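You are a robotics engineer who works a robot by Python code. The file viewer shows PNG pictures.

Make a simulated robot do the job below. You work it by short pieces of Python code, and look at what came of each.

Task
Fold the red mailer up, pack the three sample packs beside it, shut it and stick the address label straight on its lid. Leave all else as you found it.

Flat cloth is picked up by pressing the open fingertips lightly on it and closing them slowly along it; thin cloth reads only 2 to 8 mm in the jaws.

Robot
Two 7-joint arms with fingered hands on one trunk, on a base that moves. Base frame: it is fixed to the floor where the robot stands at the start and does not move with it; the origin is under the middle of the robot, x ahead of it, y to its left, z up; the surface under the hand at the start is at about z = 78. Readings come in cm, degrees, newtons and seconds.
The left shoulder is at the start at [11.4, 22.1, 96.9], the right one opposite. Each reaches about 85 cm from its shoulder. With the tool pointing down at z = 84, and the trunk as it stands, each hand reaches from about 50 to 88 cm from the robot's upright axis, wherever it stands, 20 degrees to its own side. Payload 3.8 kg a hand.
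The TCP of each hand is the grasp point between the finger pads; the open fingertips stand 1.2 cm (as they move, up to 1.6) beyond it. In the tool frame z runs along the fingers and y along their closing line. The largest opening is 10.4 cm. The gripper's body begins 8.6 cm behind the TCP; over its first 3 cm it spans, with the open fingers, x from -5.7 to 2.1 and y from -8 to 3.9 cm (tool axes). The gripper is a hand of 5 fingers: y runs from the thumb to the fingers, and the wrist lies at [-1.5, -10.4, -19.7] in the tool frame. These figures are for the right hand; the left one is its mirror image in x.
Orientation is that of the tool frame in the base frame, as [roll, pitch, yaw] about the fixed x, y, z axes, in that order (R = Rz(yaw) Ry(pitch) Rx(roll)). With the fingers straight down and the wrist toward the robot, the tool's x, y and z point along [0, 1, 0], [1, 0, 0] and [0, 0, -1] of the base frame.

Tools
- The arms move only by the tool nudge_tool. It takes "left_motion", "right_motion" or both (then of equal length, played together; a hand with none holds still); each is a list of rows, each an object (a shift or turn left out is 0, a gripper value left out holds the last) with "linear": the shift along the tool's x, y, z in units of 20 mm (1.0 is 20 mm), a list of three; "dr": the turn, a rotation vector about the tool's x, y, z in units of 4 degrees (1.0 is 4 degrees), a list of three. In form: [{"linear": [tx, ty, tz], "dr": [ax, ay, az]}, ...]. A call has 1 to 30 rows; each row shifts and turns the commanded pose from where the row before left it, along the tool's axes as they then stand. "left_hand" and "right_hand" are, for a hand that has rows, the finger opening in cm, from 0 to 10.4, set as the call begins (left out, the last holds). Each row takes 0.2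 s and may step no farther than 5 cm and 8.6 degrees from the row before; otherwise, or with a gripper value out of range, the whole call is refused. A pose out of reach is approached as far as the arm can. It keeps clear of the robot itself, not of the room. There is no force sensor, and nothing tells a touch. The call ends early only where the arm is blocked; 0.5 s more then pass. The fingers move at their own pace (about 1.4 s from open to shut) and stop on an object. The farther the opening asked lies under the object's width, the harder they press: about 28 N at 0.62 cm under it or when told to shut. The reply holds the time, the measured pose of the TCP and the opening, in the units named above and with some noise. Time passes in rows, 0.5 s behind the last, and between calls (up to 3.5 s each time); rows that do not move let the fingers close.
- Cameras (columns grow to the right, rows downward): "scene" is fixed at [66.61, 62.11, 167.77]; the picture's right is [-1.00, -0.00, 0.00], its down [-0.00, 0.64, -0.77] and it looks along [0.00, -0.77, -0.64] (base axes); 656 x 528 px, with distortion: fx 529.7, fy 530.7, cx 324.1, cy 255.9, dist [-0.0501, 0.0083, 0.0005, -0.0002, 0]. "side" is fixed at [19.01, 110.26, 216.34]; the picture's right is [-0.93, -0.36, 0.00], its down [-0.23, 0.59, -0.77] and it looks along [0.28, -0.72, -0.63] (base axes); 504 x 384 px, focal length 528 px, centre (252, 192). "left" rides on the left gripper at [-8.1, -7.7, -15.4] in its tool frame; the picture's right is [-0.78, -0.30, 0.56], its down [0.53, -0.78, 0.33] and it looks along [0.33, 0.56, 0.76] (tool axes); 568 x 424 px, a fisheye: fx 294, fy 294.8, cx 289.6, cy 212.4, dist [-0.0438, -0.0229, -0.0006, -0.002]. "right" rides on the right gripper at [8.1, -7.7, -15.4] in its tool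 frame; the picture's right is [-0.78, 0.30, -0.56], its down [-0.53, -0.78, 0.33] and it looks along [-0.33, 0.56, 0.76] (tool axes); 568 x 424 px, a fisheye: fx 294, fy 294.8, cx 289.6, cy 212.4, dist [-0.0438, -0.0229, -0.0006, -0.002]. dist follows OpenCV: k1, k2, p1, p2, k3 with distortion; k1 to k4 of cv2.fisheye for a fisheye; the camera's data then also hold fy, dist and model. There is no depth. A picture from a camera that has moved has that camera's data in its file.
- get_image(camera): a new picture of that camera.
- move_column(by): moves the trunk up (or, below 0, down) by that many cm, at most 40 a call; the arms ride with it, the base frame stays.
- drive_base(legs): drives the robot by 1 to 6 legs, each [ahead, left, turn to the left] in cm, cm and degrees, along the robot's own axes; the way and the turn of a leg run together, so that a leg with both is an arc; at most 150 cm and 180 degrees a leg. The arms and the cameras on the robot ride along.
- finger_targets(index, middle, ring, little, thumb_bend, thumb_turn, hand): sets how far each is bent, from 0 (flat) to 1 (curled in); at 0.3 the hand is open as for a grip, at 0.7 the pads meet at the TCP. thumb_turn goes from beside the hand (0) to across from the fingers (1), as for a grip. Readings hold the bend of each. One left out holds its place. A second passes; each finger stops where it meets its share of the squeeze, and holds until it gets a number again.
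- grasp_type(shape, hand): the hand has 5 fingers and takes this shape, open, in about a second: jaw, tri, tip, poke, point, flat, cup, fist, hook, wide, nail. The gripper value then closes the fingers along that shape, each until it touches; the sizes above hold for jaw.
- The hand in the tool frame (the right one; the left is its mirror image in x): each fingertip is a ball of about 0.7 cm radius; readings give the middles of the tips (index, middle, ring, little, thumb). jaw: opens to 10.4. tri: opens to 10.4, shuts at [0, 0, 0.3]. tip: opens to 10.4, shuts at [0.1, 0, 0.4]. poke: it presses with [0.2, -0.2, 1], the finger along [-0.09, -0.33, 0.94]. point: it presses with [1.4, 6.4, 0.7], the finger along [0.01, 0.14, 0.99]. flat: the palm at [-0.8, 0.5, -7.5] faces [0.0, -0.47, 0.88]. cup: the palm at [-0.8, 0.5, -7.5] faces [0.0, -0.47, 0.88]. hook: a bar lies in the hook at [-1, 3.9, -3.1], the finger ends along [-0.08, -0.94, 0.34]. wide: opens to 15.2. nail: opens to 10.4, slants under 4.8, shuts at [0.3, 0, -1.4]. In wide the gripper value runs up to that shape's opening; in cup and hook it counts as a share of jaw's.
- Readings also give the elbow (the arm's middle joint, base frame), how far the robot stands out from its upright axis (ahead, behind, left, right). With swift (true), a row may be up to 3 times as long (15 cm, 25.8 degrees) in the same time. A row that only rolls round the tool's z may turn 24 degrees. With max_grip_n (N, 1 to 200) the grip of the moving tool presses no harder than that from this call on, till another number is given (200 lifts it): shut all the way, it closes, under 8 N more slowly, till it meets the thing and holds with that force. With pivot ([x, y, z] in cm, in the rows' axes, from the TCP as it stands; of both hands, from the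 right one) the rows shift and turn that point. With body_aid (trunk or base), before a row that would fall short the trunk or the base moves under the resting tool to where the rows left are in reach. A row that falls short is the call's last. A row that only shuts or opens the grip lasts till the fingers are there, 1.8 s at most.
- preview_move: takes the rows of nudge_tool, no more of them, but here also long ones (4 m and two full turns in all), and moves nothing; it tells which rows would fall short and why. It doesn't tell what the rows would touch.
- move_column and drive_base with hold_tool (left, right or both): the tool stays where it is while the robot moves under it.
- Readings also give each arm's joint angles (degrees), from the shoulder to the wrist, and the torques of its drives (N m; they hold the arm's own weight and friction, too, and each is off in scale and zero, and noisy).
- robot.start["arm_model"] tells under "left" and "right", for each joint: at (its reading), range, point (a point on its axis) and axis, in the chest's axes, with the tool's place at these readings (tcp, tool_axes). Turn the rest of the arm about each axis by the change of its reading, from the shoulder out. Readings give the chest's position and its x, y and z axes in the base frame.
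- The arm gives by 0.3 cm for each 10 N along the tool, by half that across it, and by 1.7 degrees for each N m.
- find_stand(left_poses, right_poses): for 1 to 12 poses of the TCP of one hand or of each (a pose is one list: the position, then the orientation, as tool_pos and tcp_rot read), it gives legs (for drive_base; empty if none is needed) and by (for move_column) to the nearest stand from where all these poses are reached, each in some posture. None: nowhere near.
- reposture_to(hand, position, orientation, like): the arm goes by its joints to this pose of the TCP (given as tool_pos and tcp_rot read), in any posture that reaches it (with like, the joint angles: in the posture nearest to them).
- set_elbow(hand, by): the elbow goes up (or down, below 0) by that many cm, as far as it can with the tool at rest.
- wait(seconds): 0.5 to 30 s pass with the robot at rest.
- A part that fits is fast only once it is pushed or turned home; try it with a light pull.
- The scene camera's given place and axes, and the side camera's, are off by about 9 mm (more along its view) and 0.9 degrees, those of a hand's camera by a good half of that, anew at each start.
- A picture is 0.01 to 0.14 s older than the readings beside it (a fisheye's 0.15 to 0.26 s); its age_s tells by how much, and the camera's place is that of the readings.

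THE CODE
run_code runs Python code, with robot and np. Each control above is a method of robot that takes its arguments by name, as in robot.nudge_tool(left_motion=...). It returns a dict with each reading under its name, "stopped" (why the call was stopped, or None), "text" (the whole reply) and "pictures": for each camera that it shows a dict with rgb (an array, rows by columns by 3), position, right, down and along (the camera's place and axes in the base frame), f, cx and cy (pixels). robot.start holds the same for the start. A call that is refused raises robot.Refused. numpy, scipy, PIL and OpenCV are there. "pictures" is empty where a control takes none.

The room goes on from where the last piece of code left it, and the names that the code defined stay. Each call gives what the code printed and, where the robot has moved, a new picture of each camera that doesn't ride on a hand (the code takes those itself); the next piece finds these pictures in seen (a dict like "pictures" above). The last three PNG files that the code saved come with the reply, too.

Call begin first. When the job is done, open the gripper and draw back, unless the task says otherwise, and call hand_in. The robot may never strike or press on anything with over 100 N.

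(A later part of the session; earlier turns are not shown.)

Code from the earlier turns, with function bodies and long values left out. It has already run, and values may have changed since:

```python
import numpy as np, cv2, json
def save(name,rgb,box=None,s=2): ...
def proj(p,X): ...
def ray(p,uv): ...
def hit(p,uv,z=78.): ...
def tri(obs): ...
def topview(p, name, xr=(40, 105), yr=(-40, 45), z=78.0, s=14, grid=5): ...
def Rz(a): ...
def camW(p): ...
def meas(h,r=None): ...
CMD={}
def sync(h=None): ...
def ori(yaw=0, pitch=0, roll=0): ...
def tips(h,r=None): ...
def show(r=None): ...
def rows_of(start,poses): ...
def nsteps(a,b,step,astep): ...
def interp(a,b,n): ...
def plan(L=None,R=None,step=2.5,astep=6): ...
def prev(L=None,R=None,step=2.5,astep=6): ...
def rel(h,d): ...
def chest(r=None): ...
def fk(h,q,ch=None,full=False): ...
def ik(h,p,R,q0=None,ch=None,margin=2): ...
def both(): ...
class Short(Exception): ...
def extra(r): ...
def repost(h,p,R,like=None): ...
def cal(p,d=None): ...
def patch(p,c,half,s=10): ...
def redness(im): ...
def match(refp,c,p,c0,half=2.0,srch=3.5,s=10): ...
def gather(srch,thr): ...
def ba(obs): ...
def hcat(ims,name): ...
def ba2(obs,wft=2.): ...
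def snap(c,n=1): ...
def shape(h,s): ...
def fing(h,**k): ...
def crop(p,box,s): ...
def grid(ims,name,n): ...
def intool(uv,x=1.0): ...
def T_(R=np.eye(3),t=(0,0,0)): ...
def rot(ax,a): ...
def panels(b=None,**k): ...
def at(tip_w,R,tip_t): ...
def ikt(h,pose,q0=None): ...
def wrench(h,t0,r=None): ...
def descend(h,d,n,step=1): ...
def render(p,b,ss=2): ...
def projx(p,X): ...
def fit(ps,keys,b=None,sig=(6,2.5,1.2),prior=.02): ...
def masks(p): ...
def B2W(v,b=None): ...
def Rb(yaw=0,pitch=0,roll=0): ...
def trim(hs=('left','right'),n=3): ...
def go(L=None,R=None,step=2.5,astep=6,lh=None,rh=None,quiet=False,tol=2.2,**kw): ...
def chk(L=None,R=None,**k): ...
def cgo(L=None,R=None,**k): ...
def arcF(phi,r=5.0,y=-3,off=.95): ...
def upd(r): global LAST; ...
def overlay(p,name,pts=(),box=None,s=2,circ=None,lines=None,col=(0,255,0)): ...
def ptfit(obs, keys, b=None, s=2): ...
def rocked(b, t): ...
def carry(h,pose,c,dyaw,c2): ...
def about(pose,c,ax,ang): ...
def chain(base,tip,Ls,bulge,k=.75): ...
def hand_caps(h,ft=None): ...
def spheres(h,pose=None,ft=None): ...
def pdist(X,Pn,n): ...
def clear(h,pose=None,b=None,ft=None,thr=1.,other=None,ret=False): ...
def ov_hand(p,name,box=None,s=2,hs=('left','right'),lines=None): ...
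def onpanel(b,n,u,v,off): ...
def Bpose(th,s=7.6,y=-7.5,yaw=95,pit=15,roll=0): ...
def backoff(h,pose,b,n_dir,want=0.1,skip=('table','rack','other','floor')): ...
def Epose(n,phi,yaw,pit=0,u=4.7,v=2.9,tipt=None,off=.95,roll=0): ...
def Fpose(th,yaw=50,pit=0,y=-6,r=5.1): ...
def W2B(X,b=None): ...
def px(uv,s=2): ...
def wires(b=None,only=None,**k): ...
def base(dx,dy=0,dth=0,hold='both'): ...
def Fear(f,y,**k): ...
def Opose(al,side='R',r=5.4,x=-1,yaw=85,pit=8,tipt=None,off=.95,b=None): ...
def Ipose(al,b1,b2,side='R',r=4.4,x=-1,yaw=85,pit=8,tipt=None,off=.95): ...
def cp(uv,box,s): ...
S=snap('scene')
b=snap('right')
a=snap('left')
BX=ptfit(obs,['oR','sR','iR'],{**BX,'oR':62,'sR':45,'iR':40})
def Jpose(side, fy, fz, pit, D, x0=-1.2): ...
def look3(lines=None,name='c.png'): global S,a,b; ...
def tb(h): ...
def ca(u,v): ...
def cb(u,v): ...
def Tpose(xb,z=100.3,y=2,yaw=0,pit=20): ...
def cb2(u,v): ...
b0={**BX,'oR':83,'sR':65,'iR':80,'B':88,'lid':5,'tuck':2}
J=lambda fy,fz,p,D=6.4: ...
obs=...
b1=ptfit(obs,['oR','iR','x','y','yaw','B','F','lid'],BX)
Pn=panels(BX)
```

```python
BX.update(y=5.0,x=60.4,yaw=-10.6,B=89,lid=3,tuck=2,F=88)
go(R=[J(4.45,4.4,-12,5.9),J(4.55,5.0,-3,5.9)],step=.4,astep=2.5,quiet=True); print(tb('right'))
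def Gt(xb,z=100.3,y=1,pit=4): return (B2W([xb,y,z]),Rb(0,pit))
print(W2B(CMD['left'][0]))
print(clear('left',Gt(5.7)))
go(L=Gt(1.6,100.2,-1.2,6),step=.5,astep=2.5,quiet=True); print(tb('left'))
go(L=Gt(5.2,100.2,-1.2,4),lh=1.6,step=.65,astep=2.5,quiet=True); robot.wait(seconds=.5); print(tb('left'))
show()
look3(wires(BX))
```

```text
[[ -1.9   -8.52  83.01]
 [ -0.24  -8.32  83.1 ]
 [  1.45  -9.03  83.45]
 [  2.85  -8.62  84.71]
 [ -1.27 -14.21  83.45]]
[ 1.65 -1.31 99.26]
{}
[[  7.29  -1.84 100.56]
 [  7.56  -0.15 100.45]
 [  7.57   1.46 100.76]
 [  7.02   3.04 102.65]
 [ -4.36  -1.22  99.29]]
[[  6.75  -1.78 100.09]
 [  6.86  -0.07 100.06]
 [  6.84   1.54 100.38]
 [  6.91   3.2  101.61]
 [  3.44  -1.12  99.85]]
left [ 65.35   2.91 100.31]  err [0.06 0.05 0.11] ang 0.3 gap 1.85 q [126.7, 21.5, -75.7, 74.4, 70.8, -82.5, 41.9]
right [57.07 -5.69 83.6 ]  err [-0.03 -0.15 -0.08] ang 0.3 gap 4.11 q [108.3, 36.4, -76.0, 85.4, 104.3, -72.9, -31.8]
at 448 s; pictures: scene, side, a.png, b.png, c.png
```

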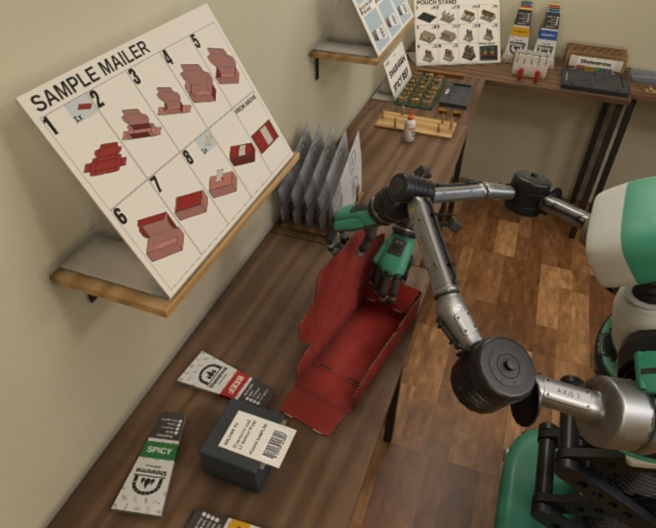

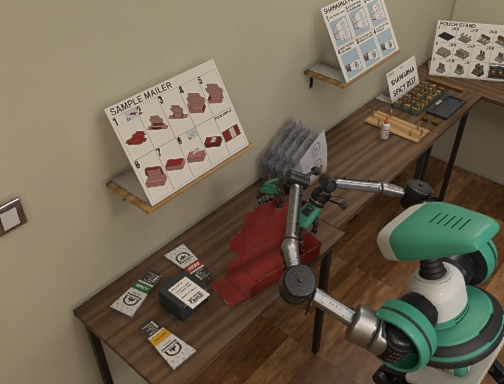

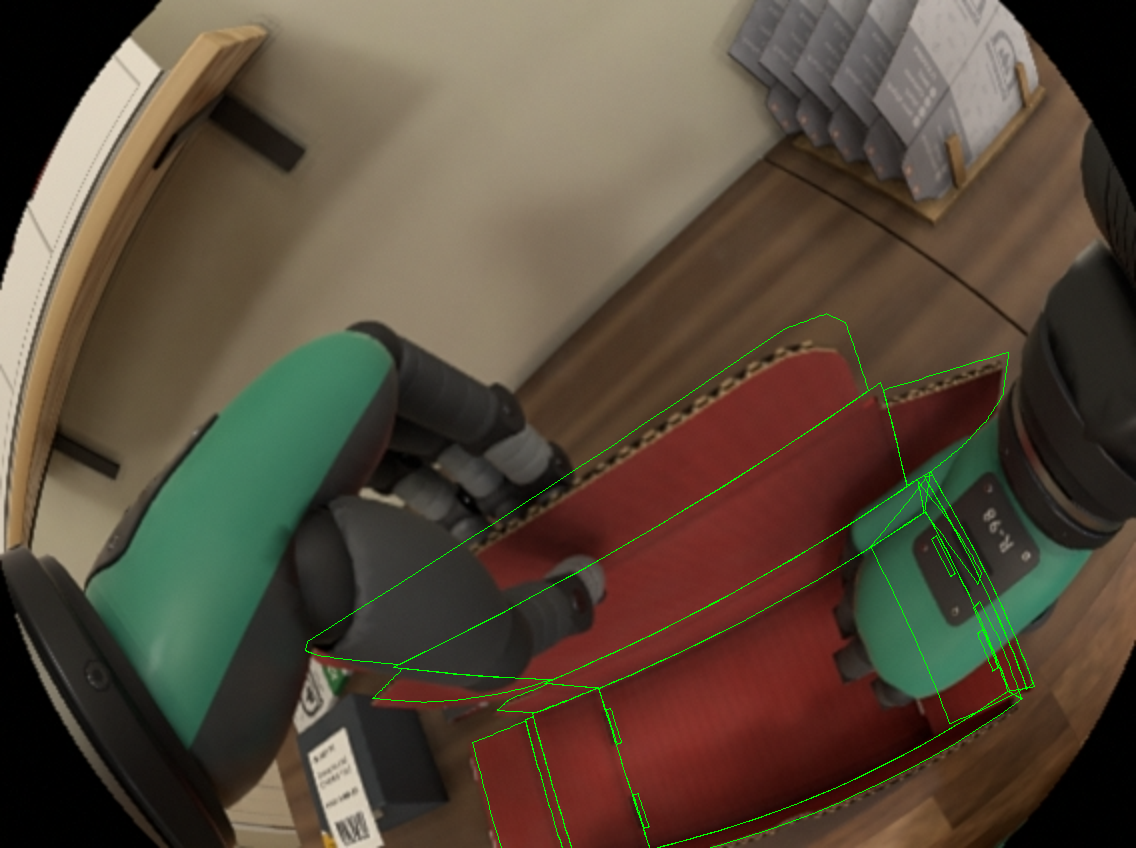

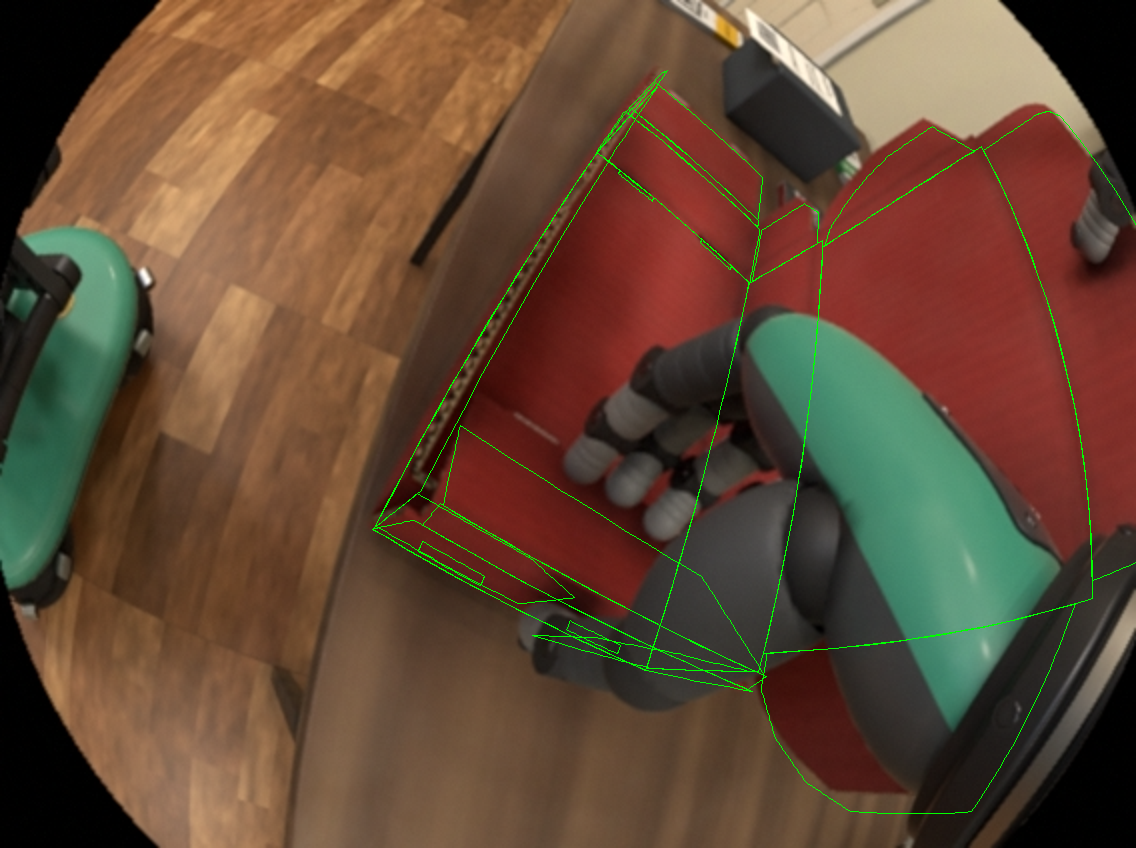

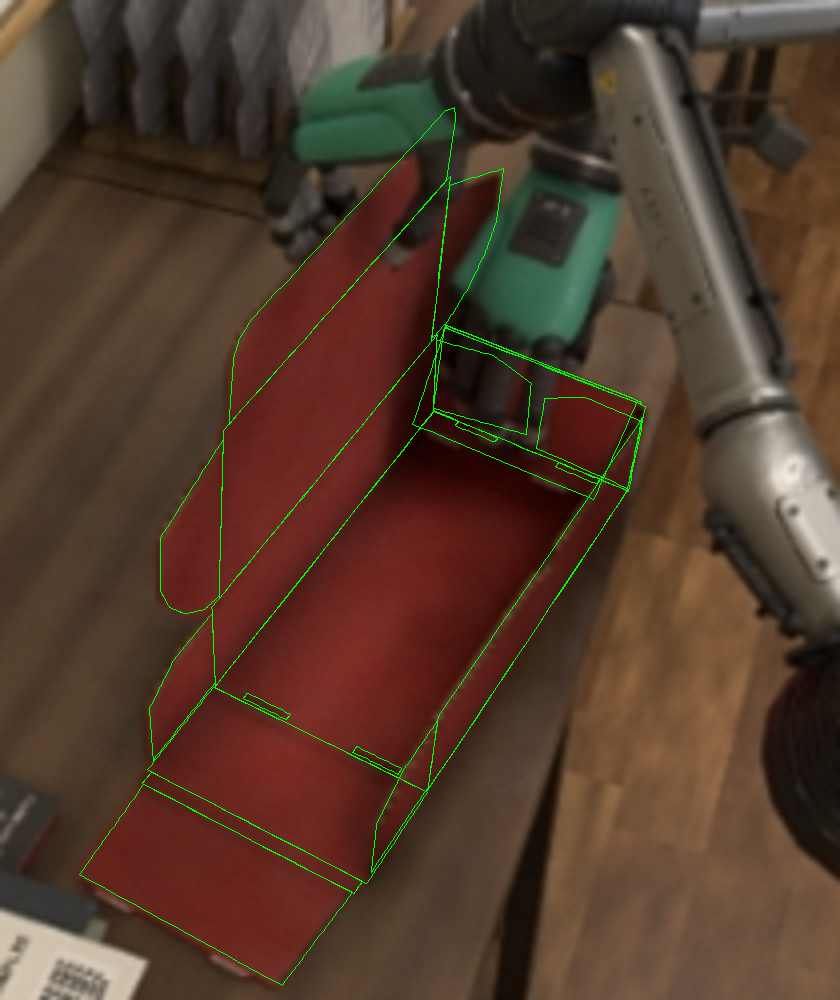

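```python
go(L=Gt(5.7,100.2,-1.2,2),lh=0,step=.25,astep=2.5,quiet=True,max_grip_n=22); robot.wait(seconds=1); show(); print(tb('left'))
b=snap('right'); save('a.png',b['rgb'],(170,170,420,360),5)
BX['y']=5.2
go(R=J(5.15,5.2,-3,5.9),step=.25,astep=2.5,quiet=True); print(tb('right')); show()
b=snap('right'); save('b.png',b['rgb'],(170,170,420,360),5)
S=snap('scene'); overlay(S,'c.png',[],(260,190,470,440),4,lines=wires(BX))
```

```text
left [ 65.83   2.8  100.09]  err [ 0.05  0.03 -0.11] ang 0.3 gap 0.01 q [126.9, 19.0, -75.5, 69.7, 72.1, -83.5, 39.4]
right [57.06 -5.69 83.61]  err [-0.04 -0.14 -0.07] ang 0.1 gap 4.1 q [108.3, 36.4, -76.0, 85.4, 104.3, -72.9, -31.8]
[[  6.31  -1.77  99.61]
 [  6.38  -0.07  99.72]
 [  6.36   1.65  99.97]
 [  6.32   3.16 101.29]
 [  4.85  -1.19  99.64]]
[[ -1.9   -7.98  83.28]
 [ -0.24  -7.89  83.33]
 [  1.41  -8.36  83.81]
 [  2.85  -8.07  84.97]
 [ -1.38 -13.78  83.75]]
left [ 65.81   2.78 100.1 ]  err [ 0.03  0.01 -0.1 ] ang 0.5 gap 0.01 q [126.9, 19.1, -75.5, 69.7, 72.2, -83.4, 39.2]
right [57.14 -4.95 83.9 ]  err [-0.07 -0.19  0.02] ang 0.2 gap 4.28 q [108.5, 35.1, -75.9, 84.5, 104.1, -72.9, -31.4]
at 451 s; pictures: scene, side, a.png, b.png, c.png
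```

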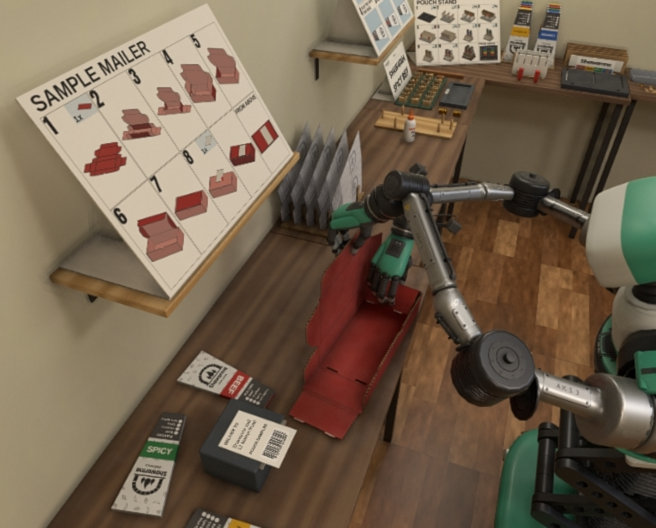

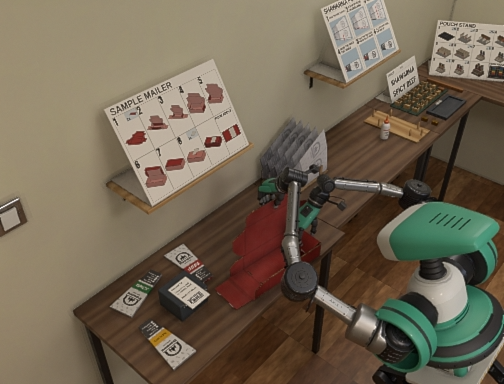

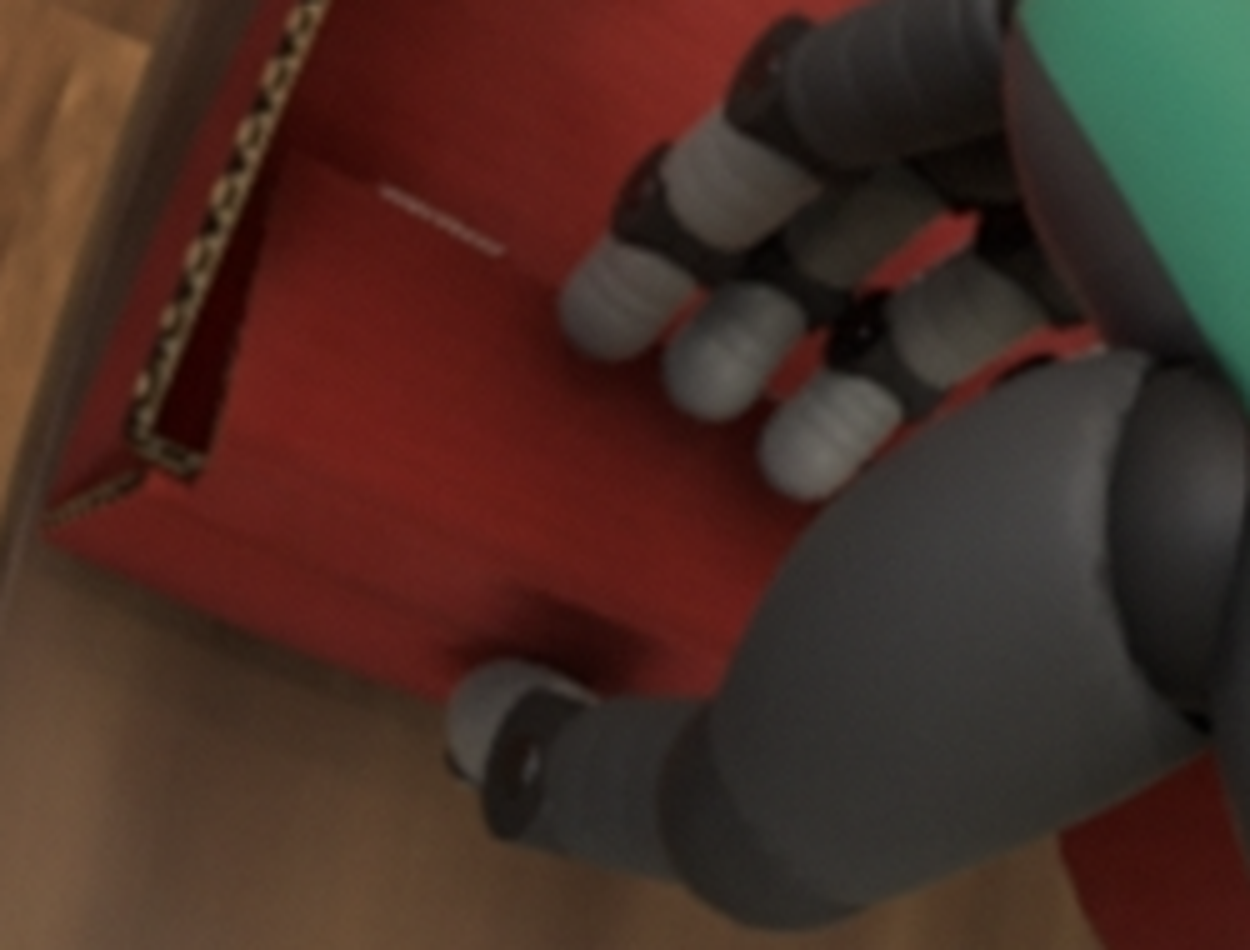

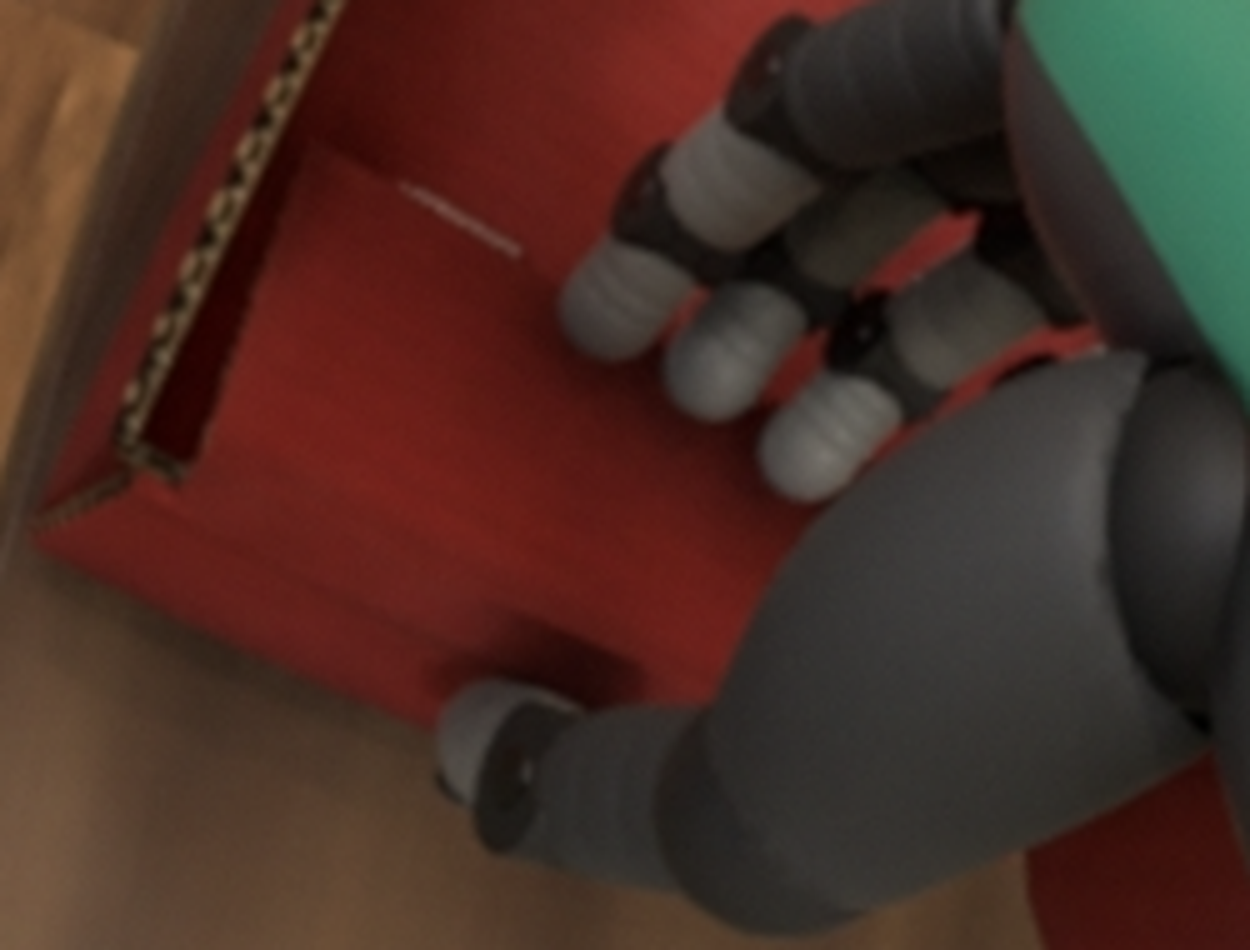

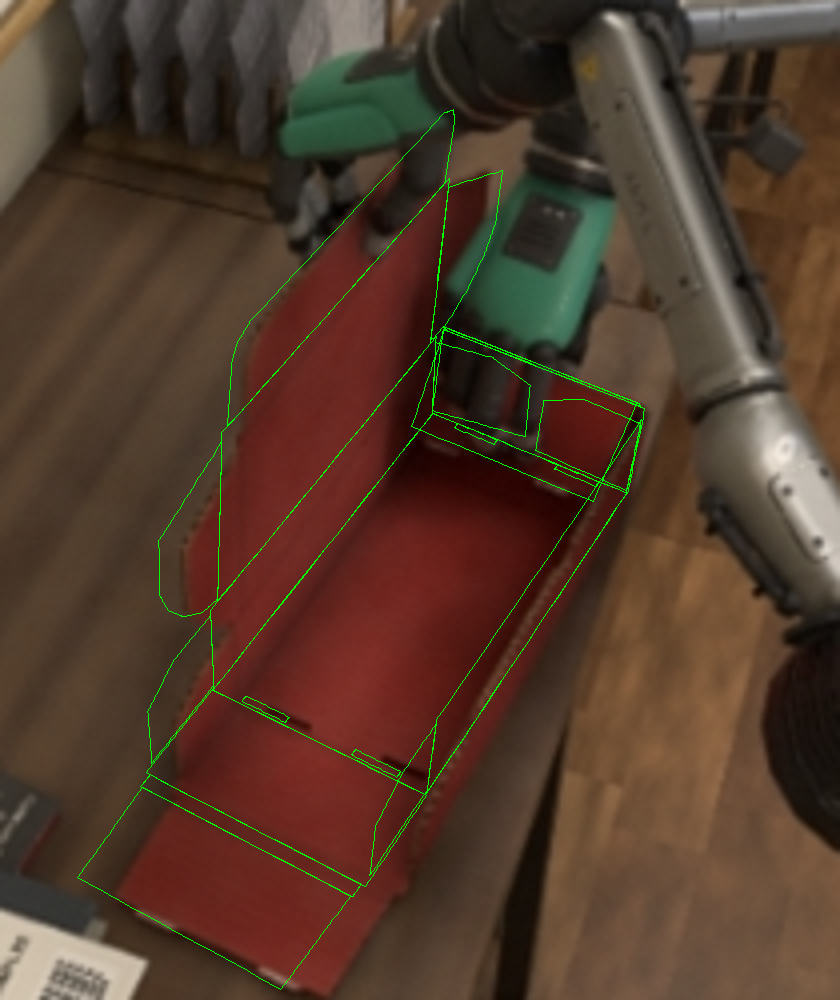

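```python
def cs(u,v): return ((u/4+260)*2,(v/4+190)*2)
a=snap('left')
obs=[(b,cb2(32,538),'floor',('v',0)),(b,cb2(135,475),'oR',('v',1)),(b,cb2(130,447),'F',('v',2)),(b,cb2(310,140),'iR',('v',1)),(b,cb2(335,0),'F',1),
(S,cs(118,893),'iL',('v',1)),(S,cs(325,998),'iL',('v',2)),(S,cs(410,892),'oL',('v',2))]
Pn=panels(BX); print(np.array([W2B(p) for p in Pn['iL']]).round(1),np.array([W2B(p) for p in Pn['oL']]).round(1))
b1=ptfit(obs,['oR','iR','x','y','yaw','F'],{**BX,'sR':55,'oR':90})
overlay(b,'b.png',lines=wires(b1)); overlay(a,'a.png',lines=wires(b1)); overlay(S,'c.png',[],(260,190,470,440),4,lines=wires(b1))
```

```text
[[ 6.2 19.8 78.1]
 [ 5.9 26.  78.1]
 [-5.9 26.1 78.1]
 [-6.2 19.8 78.1]
 [ 6.2 19.8 78.1]] [[ 6.5 12.6 78.1]
 [ 6.5 19.  78.1]
 [-6.6 19.  78.1]
 [-6.6 12.6 78.1]
 [ 6.5 12.6 78.1]]
{'oR': 89.31, 'iR': 69.0, 'x': 59.59, 'y': 5.3, 'yaw': -7.58, 'F': 87.55} [-0.1 -1.1  0.9  0.6 -1.5  1.7 -1.2 -0.8  0.6 -1.6  2.  -0.2  1.6 -2.1  1.2]
at 451 s; pictures: b.png, a.png, c.png
```

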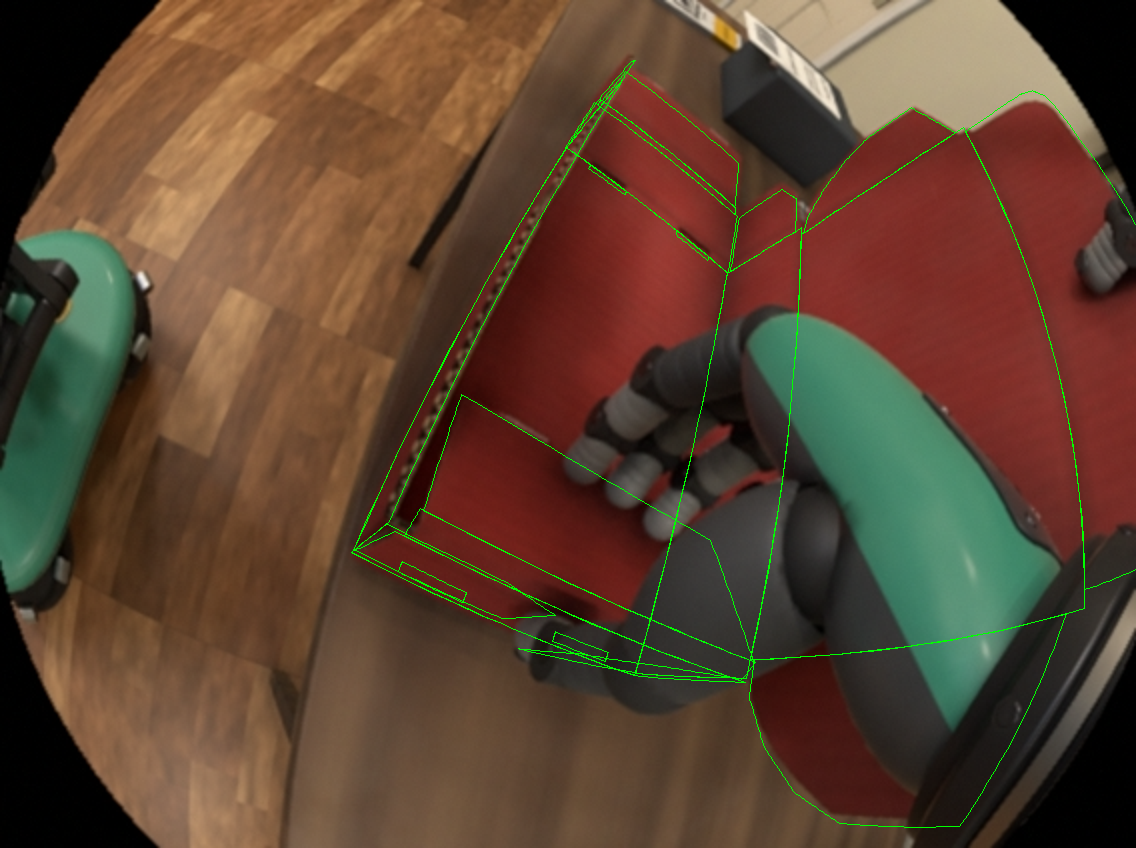

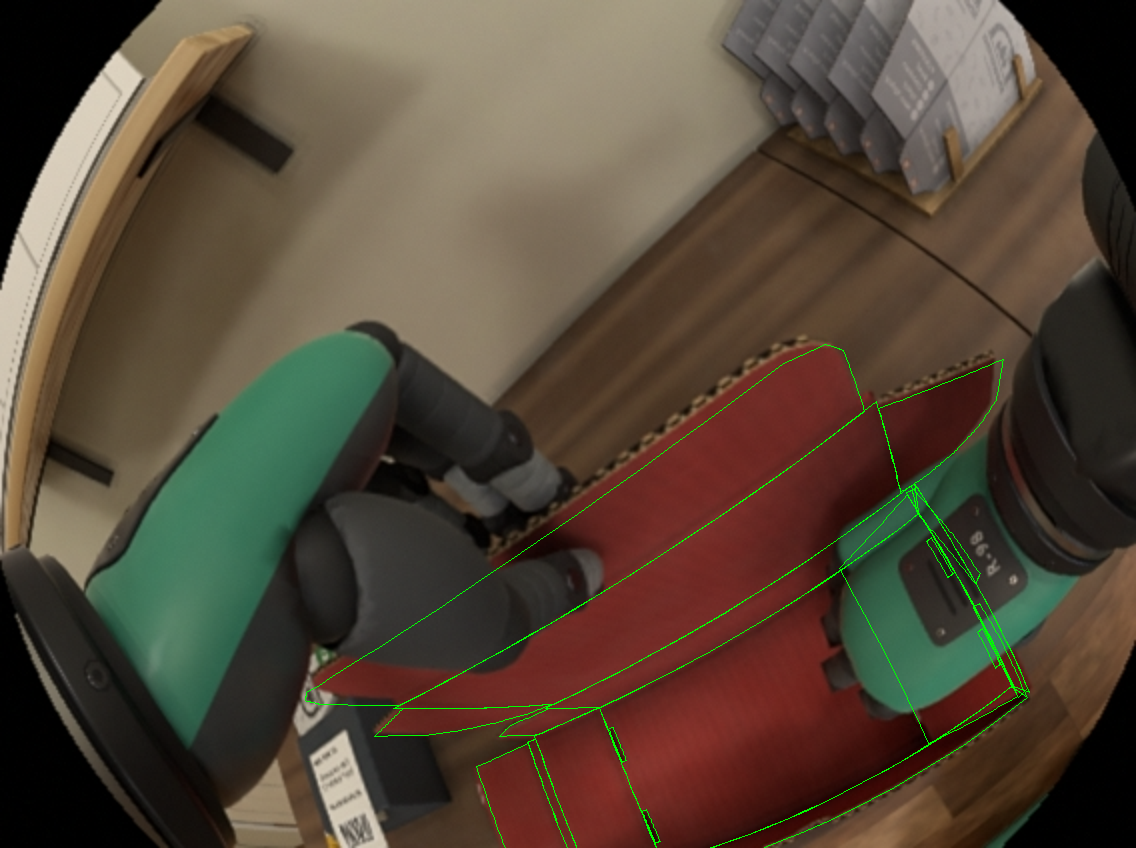

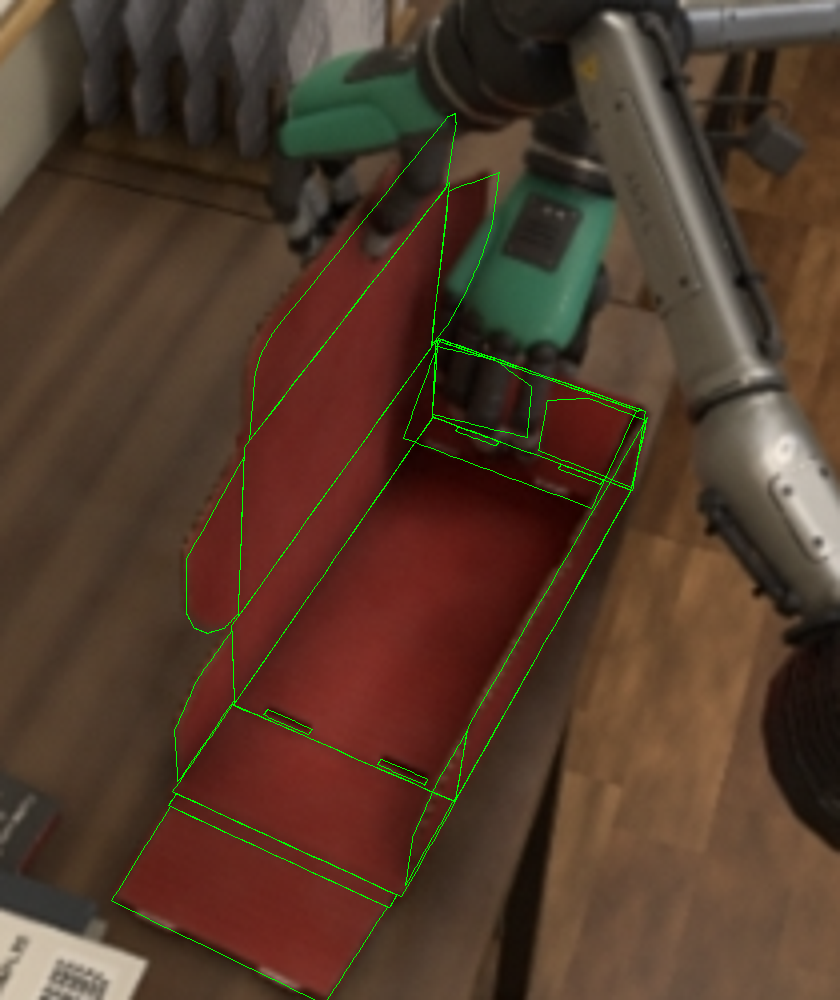

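```python
BX.update(b1); T0=tb('right'); print(T0)
ty=T0[4,1]+12.6   # thumb centre, inside distance
def K(D,pit,tz=5.4,dy=0,x0=-1.0):
    return at(B2W([x0,-12.6+ty+dy,78.13+tz]),Rb(90,pit),[0,-D/2,.25])
print(ty,clear('right',K(5.8,-18)),clear('right',K(3.5,-28)))
go(R=K(5.8,-16,5.3),step=.4,astep=2,quiet=True); print(tb('right')); show()
go(R=K(5.0,-20,5.1),rh=3.5,step=.3,astep=2,quiet=True); robot.wait(seconds=.5); print(tb('right')); show()
b=snap('right'); save('b.png',b['rgb'],(170,170,420,360),5)
S=snap('scene'); overlay(S,'c.png',[],(260,190,470,440),4)
```

```text
[[ -1.5   -7.86  83.28]
 [  0.16  -7.85  83.33]
 [  1.78  -8.42  83.81]
 [  3.24  -8.21  84.97]
 [ -1.29 -13.68  83.75]]
-1.08 {'lid': (0.8, 'palm'), 'eFR': (0.6, 'th3'), 'oR': (0.4, 'th3'), 'sR': (0.5, 'th3'), 'iR': (-0.8, 'mid3')} {'lid': (0.8, 'palm'), 'iR': (-1.0, 'ring2')}
[[ -1.57  -8.34  81.59]
 [  0.09  -8.24  81.62]
 [  1.75  -8.6   82.19]
 [  3.19  -8.06  83.25]
 [ -0.98 -13.83  83.38]]
left [ 65.88   2.81 100.12]  err [ 0.1   0.04 -0.08] ang 0.4 gap 0.01 q [126.9, 19.2, -75.5, 69.7, 72.2, -83.4, 39.3]
right [57.19 -5.21 82.78]  err [ 0.02  0.08 -0.09] ang 0.3 gap 4.18 q [112.5, 27.6, -80.3, 77.9, 100.4, -82.6, -31.7]
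[[ -1.61 -10.18  81.96]
 [  0.04  -9.94  81.79]
 [  1.67  -9.76  82.  ]
 [  3.22  -9.2   82.98]
 [ -1.3  -12.62  83.  ]]
left [ 65.69   2.82 100.33]  err [-0.09  0.05  0.13] ang 0.6 gap 0.01 q [127.0, 19.2, -75.4, 69.5, 72.2, -83.4, 38.8]
right [56.96 -5.92 82.56]  err [-0.16 -0.2  -0.05] ang 0.2 gap 2.55 q [113.5, 26.1, -81.7, 76.9, 99.0, -85.0, -31.0]
at 455 s; pictures: scene, side, b.png, c.png
```

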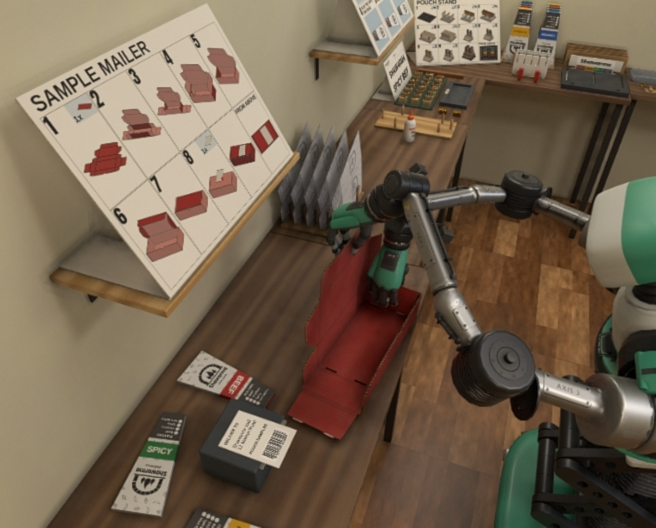

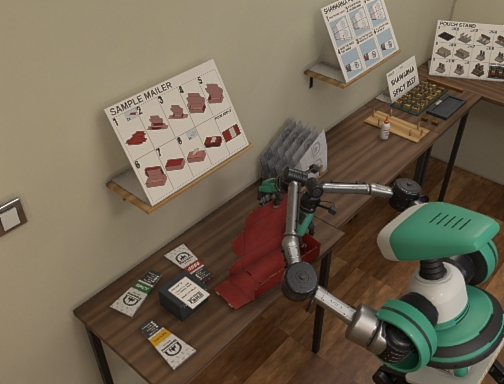

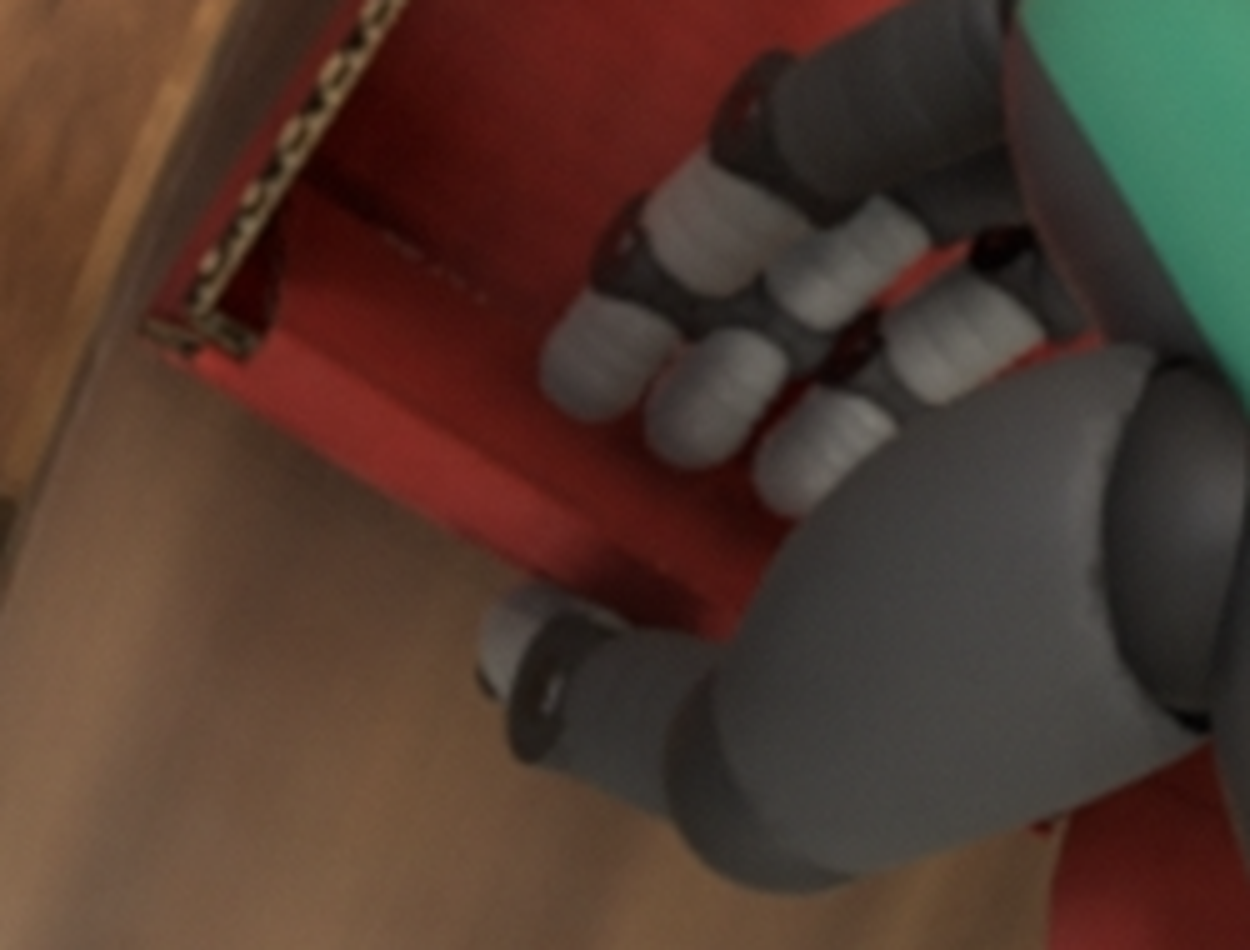

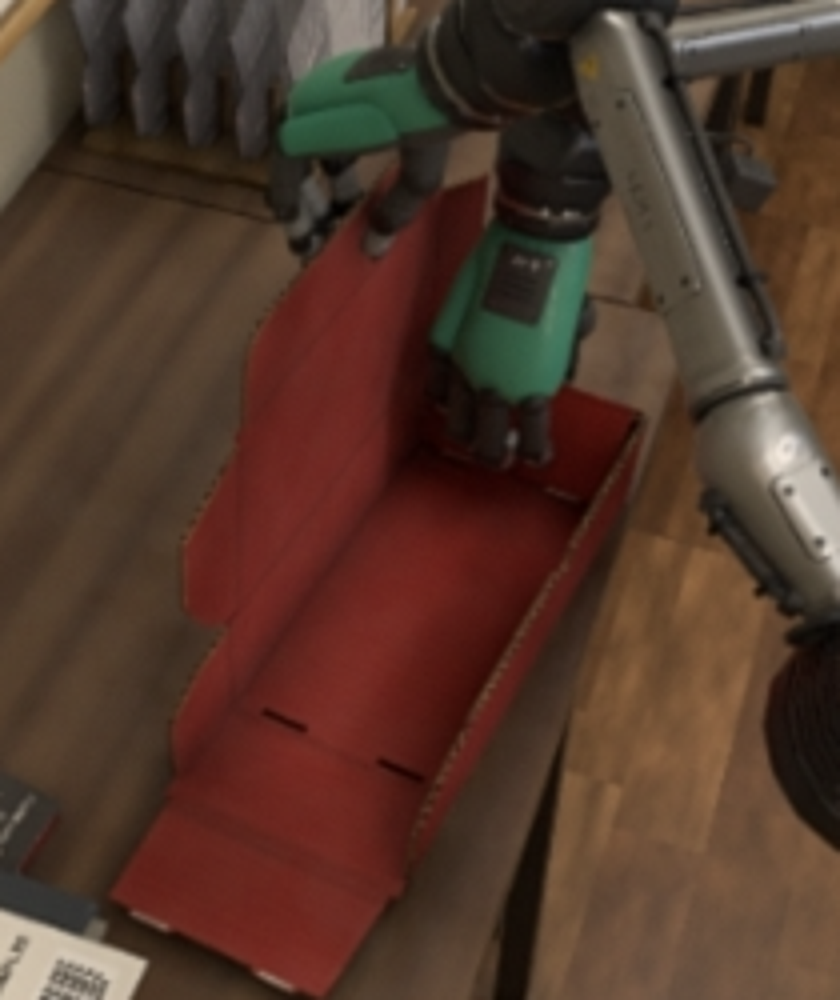

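```python
print(tb('right'),W2B(meas('right')[0]))
c=W2B(meas('right')[0])
go(R=(B2W([c[0],c[1],81.6]),Rb(90,-12)),step=.3,astep=2,quiet=True); print(tb('right')); show()
go(R=CMD['right'],rh=0,quiet=True); robot.wait(seconds=1.2); print(tb('right')); show()
b=snap('right'); save('b.png',b['rgb'],(170,170,420,360),5)
S=snap('scene'); overlay(S,'c.png',[],(260,190,470,440),4)
```

```text
[[ -1.61 -10.18  81.96]
 [  0.04  -9.94  81.79]
 [  1.67  -9.76  82.  ]
 [  3.22  -9.2   82.98]
 [ -1.3  -12.62  83.  ]] [ -1.13 -11.47  82.56]
[[ -1.81  -9.89  80.73]
 [ -0.12  -9.64  80.67]
 [  1.6   -9.71  81.12]
 [  3.09  -9.68  82.34]
 [ -1.2  -13.85  81.73]]
left [ 65.71   2.8  100.23]  err [-0.07  0.03  0.03] ang 0.2 gap 0.01 q [126.9, 19.1, -75.4, 69.7, 72.2, -83.5, 39.5]
right [56.88 -5.98 81.52]  err [-0.08 -0.06 -0.08] ang 0.4 gap 2.51 q [109.4, 31.5, -78.8, 81.5, 100.5, -79.1, -32.9]
[[ -1.72 -10.52  80.98]
 [ -0.11 -10.55  81.11]
 [  1.67 -10.43  81.19]
 [  3.11 -10.03  82.26]
 [ -1.36 -12.47  81.52]]
left [ 65.73   3.02 100.4 ]  err [-0.05  0.25  0.2 ] ang 0.6 gap 0.01 q [127.1, 19.1, -75.4, 69.5, 72.2, -83.6, 38.9]
right [56.89 -6.05 81.39]  err [-0.07 -0.13 -0.21] ang 0.3 gap 1.51 q [109.3, 31.7, -78.8, 81.6, 100.5, -79.1, -32.9]
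at 458 s; pictures: scene, side, b.png, c.png
```

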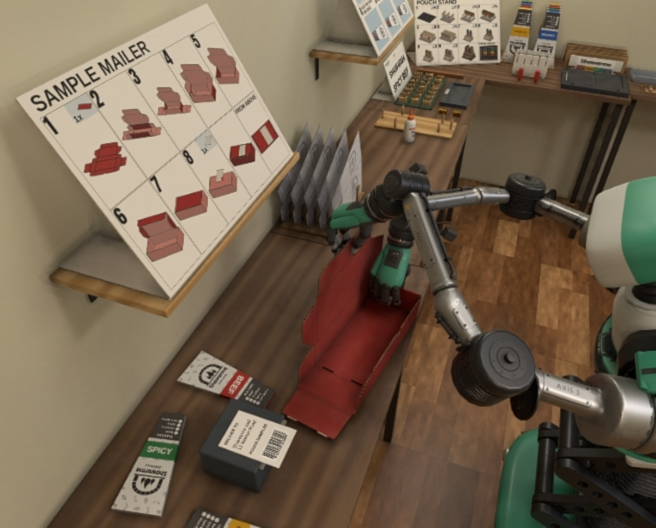

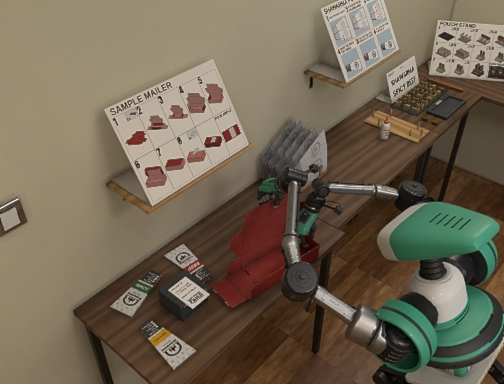

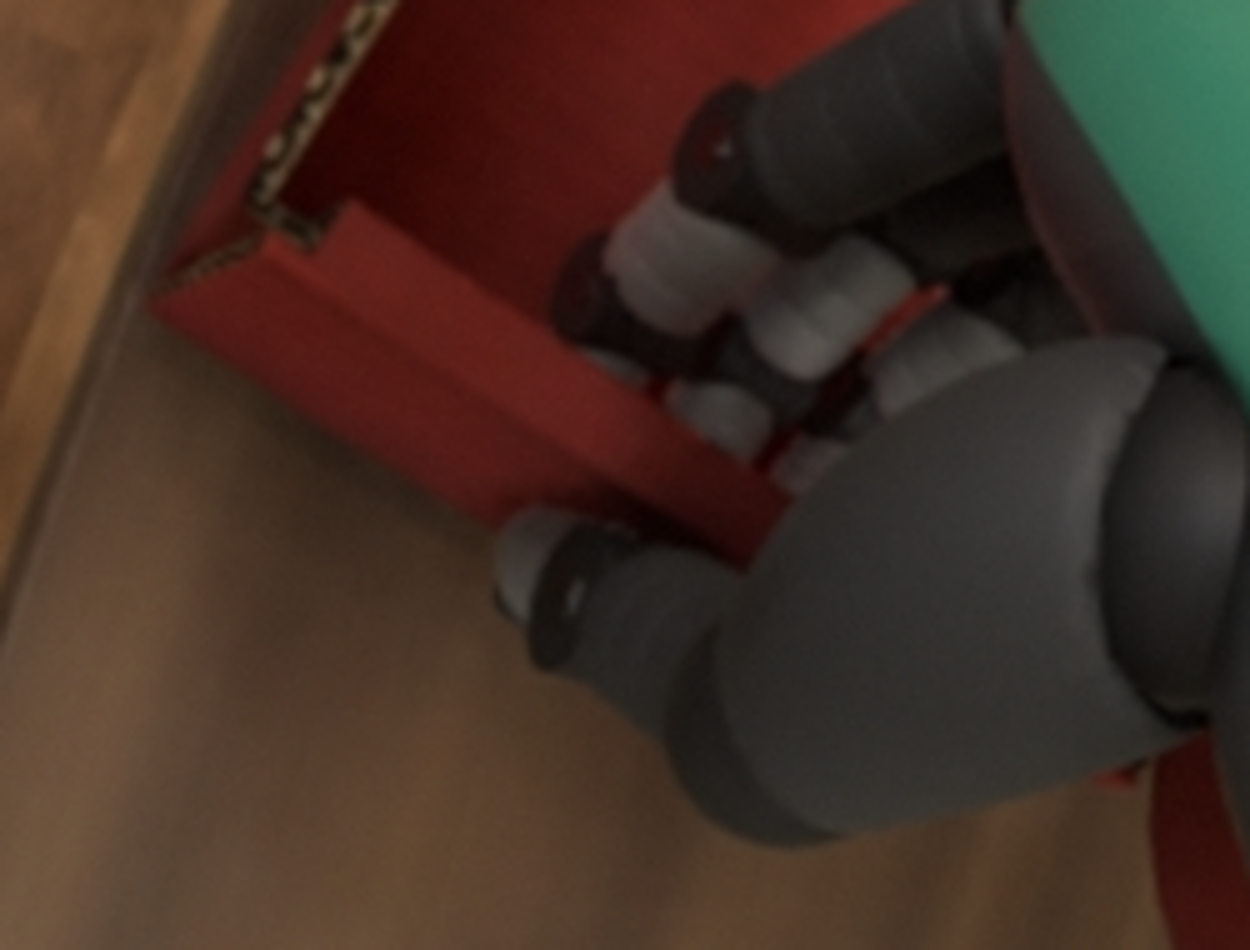

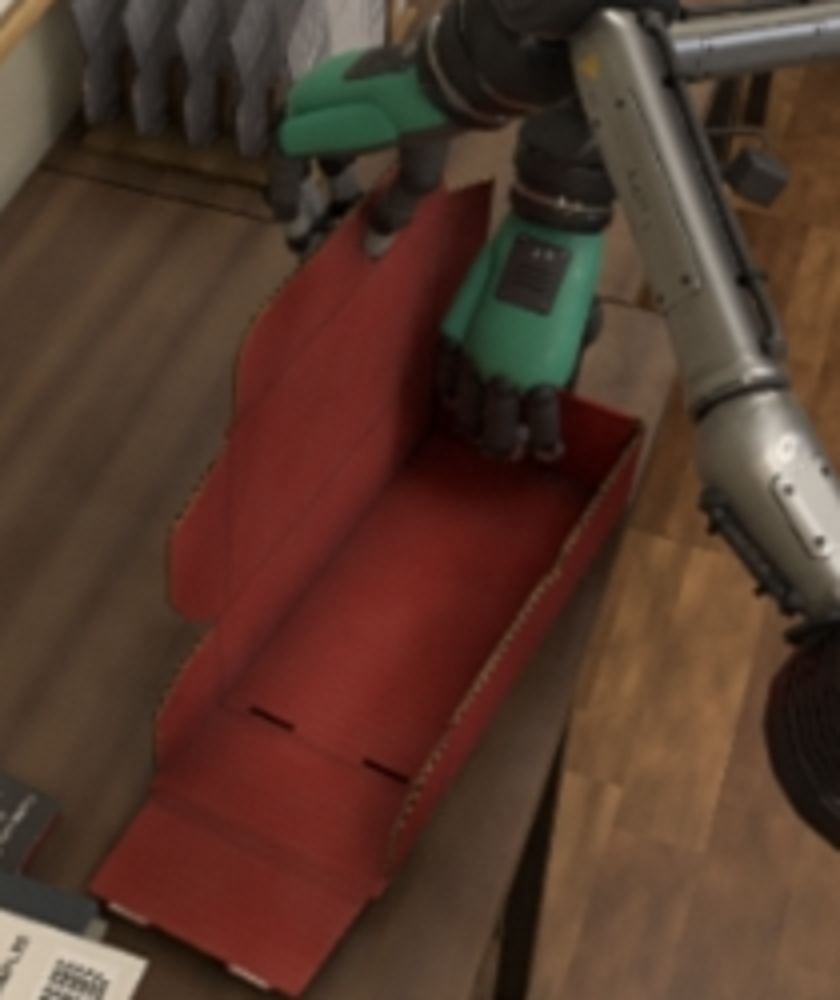

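```python
r=upd(robot.wait(seconds=.5)); print(r['right_finger_gap'],r['right_fingertips'])
go(R=CMD['right'],rh=5.0,quiet=True); robot.wait(seconds=1.); show(); print(tb('right'))
b=snap('right'); save('b.png',b['rgb'],(170,170,420,360),5)
S=snap('scene'); overlay(S,'c.png',[],(260,190,470,440),4)
```

```text
0.99 [[0.9, 0.9, 0.37], [-0.98, 0.86, 0.24], [-2.69, 1.02, -0.17], [-4.22, 0.87, -1.25], [0.14, -1.05, 0.13]]
left [ 65.8    2.83 100.12]  err [ 0.02  0.06 -0.08] ang 0.2 gap 0.01 q [126.9, 19.1, -75.5, 69.9, 72.1, -83.5, 39.8]
right [56.78 -5.98 81.54]  err [-0.18 -0.07 -0.06] ang 0.3 gap 5.13 q [109.4, 31.5, -78.8, 81.5, 100.5, -79.2, -32.8]
[[ -1.91  -8.5   80.52]
 [ -0.21  -8.47  80.45]
 [  1.48  -8.51  80.89]
 [  2.97  -7.99  81.93]
 [ -1.29 -14.94  82.01]]
at 461 s; pictures: scene, side, b.png, c.png
```

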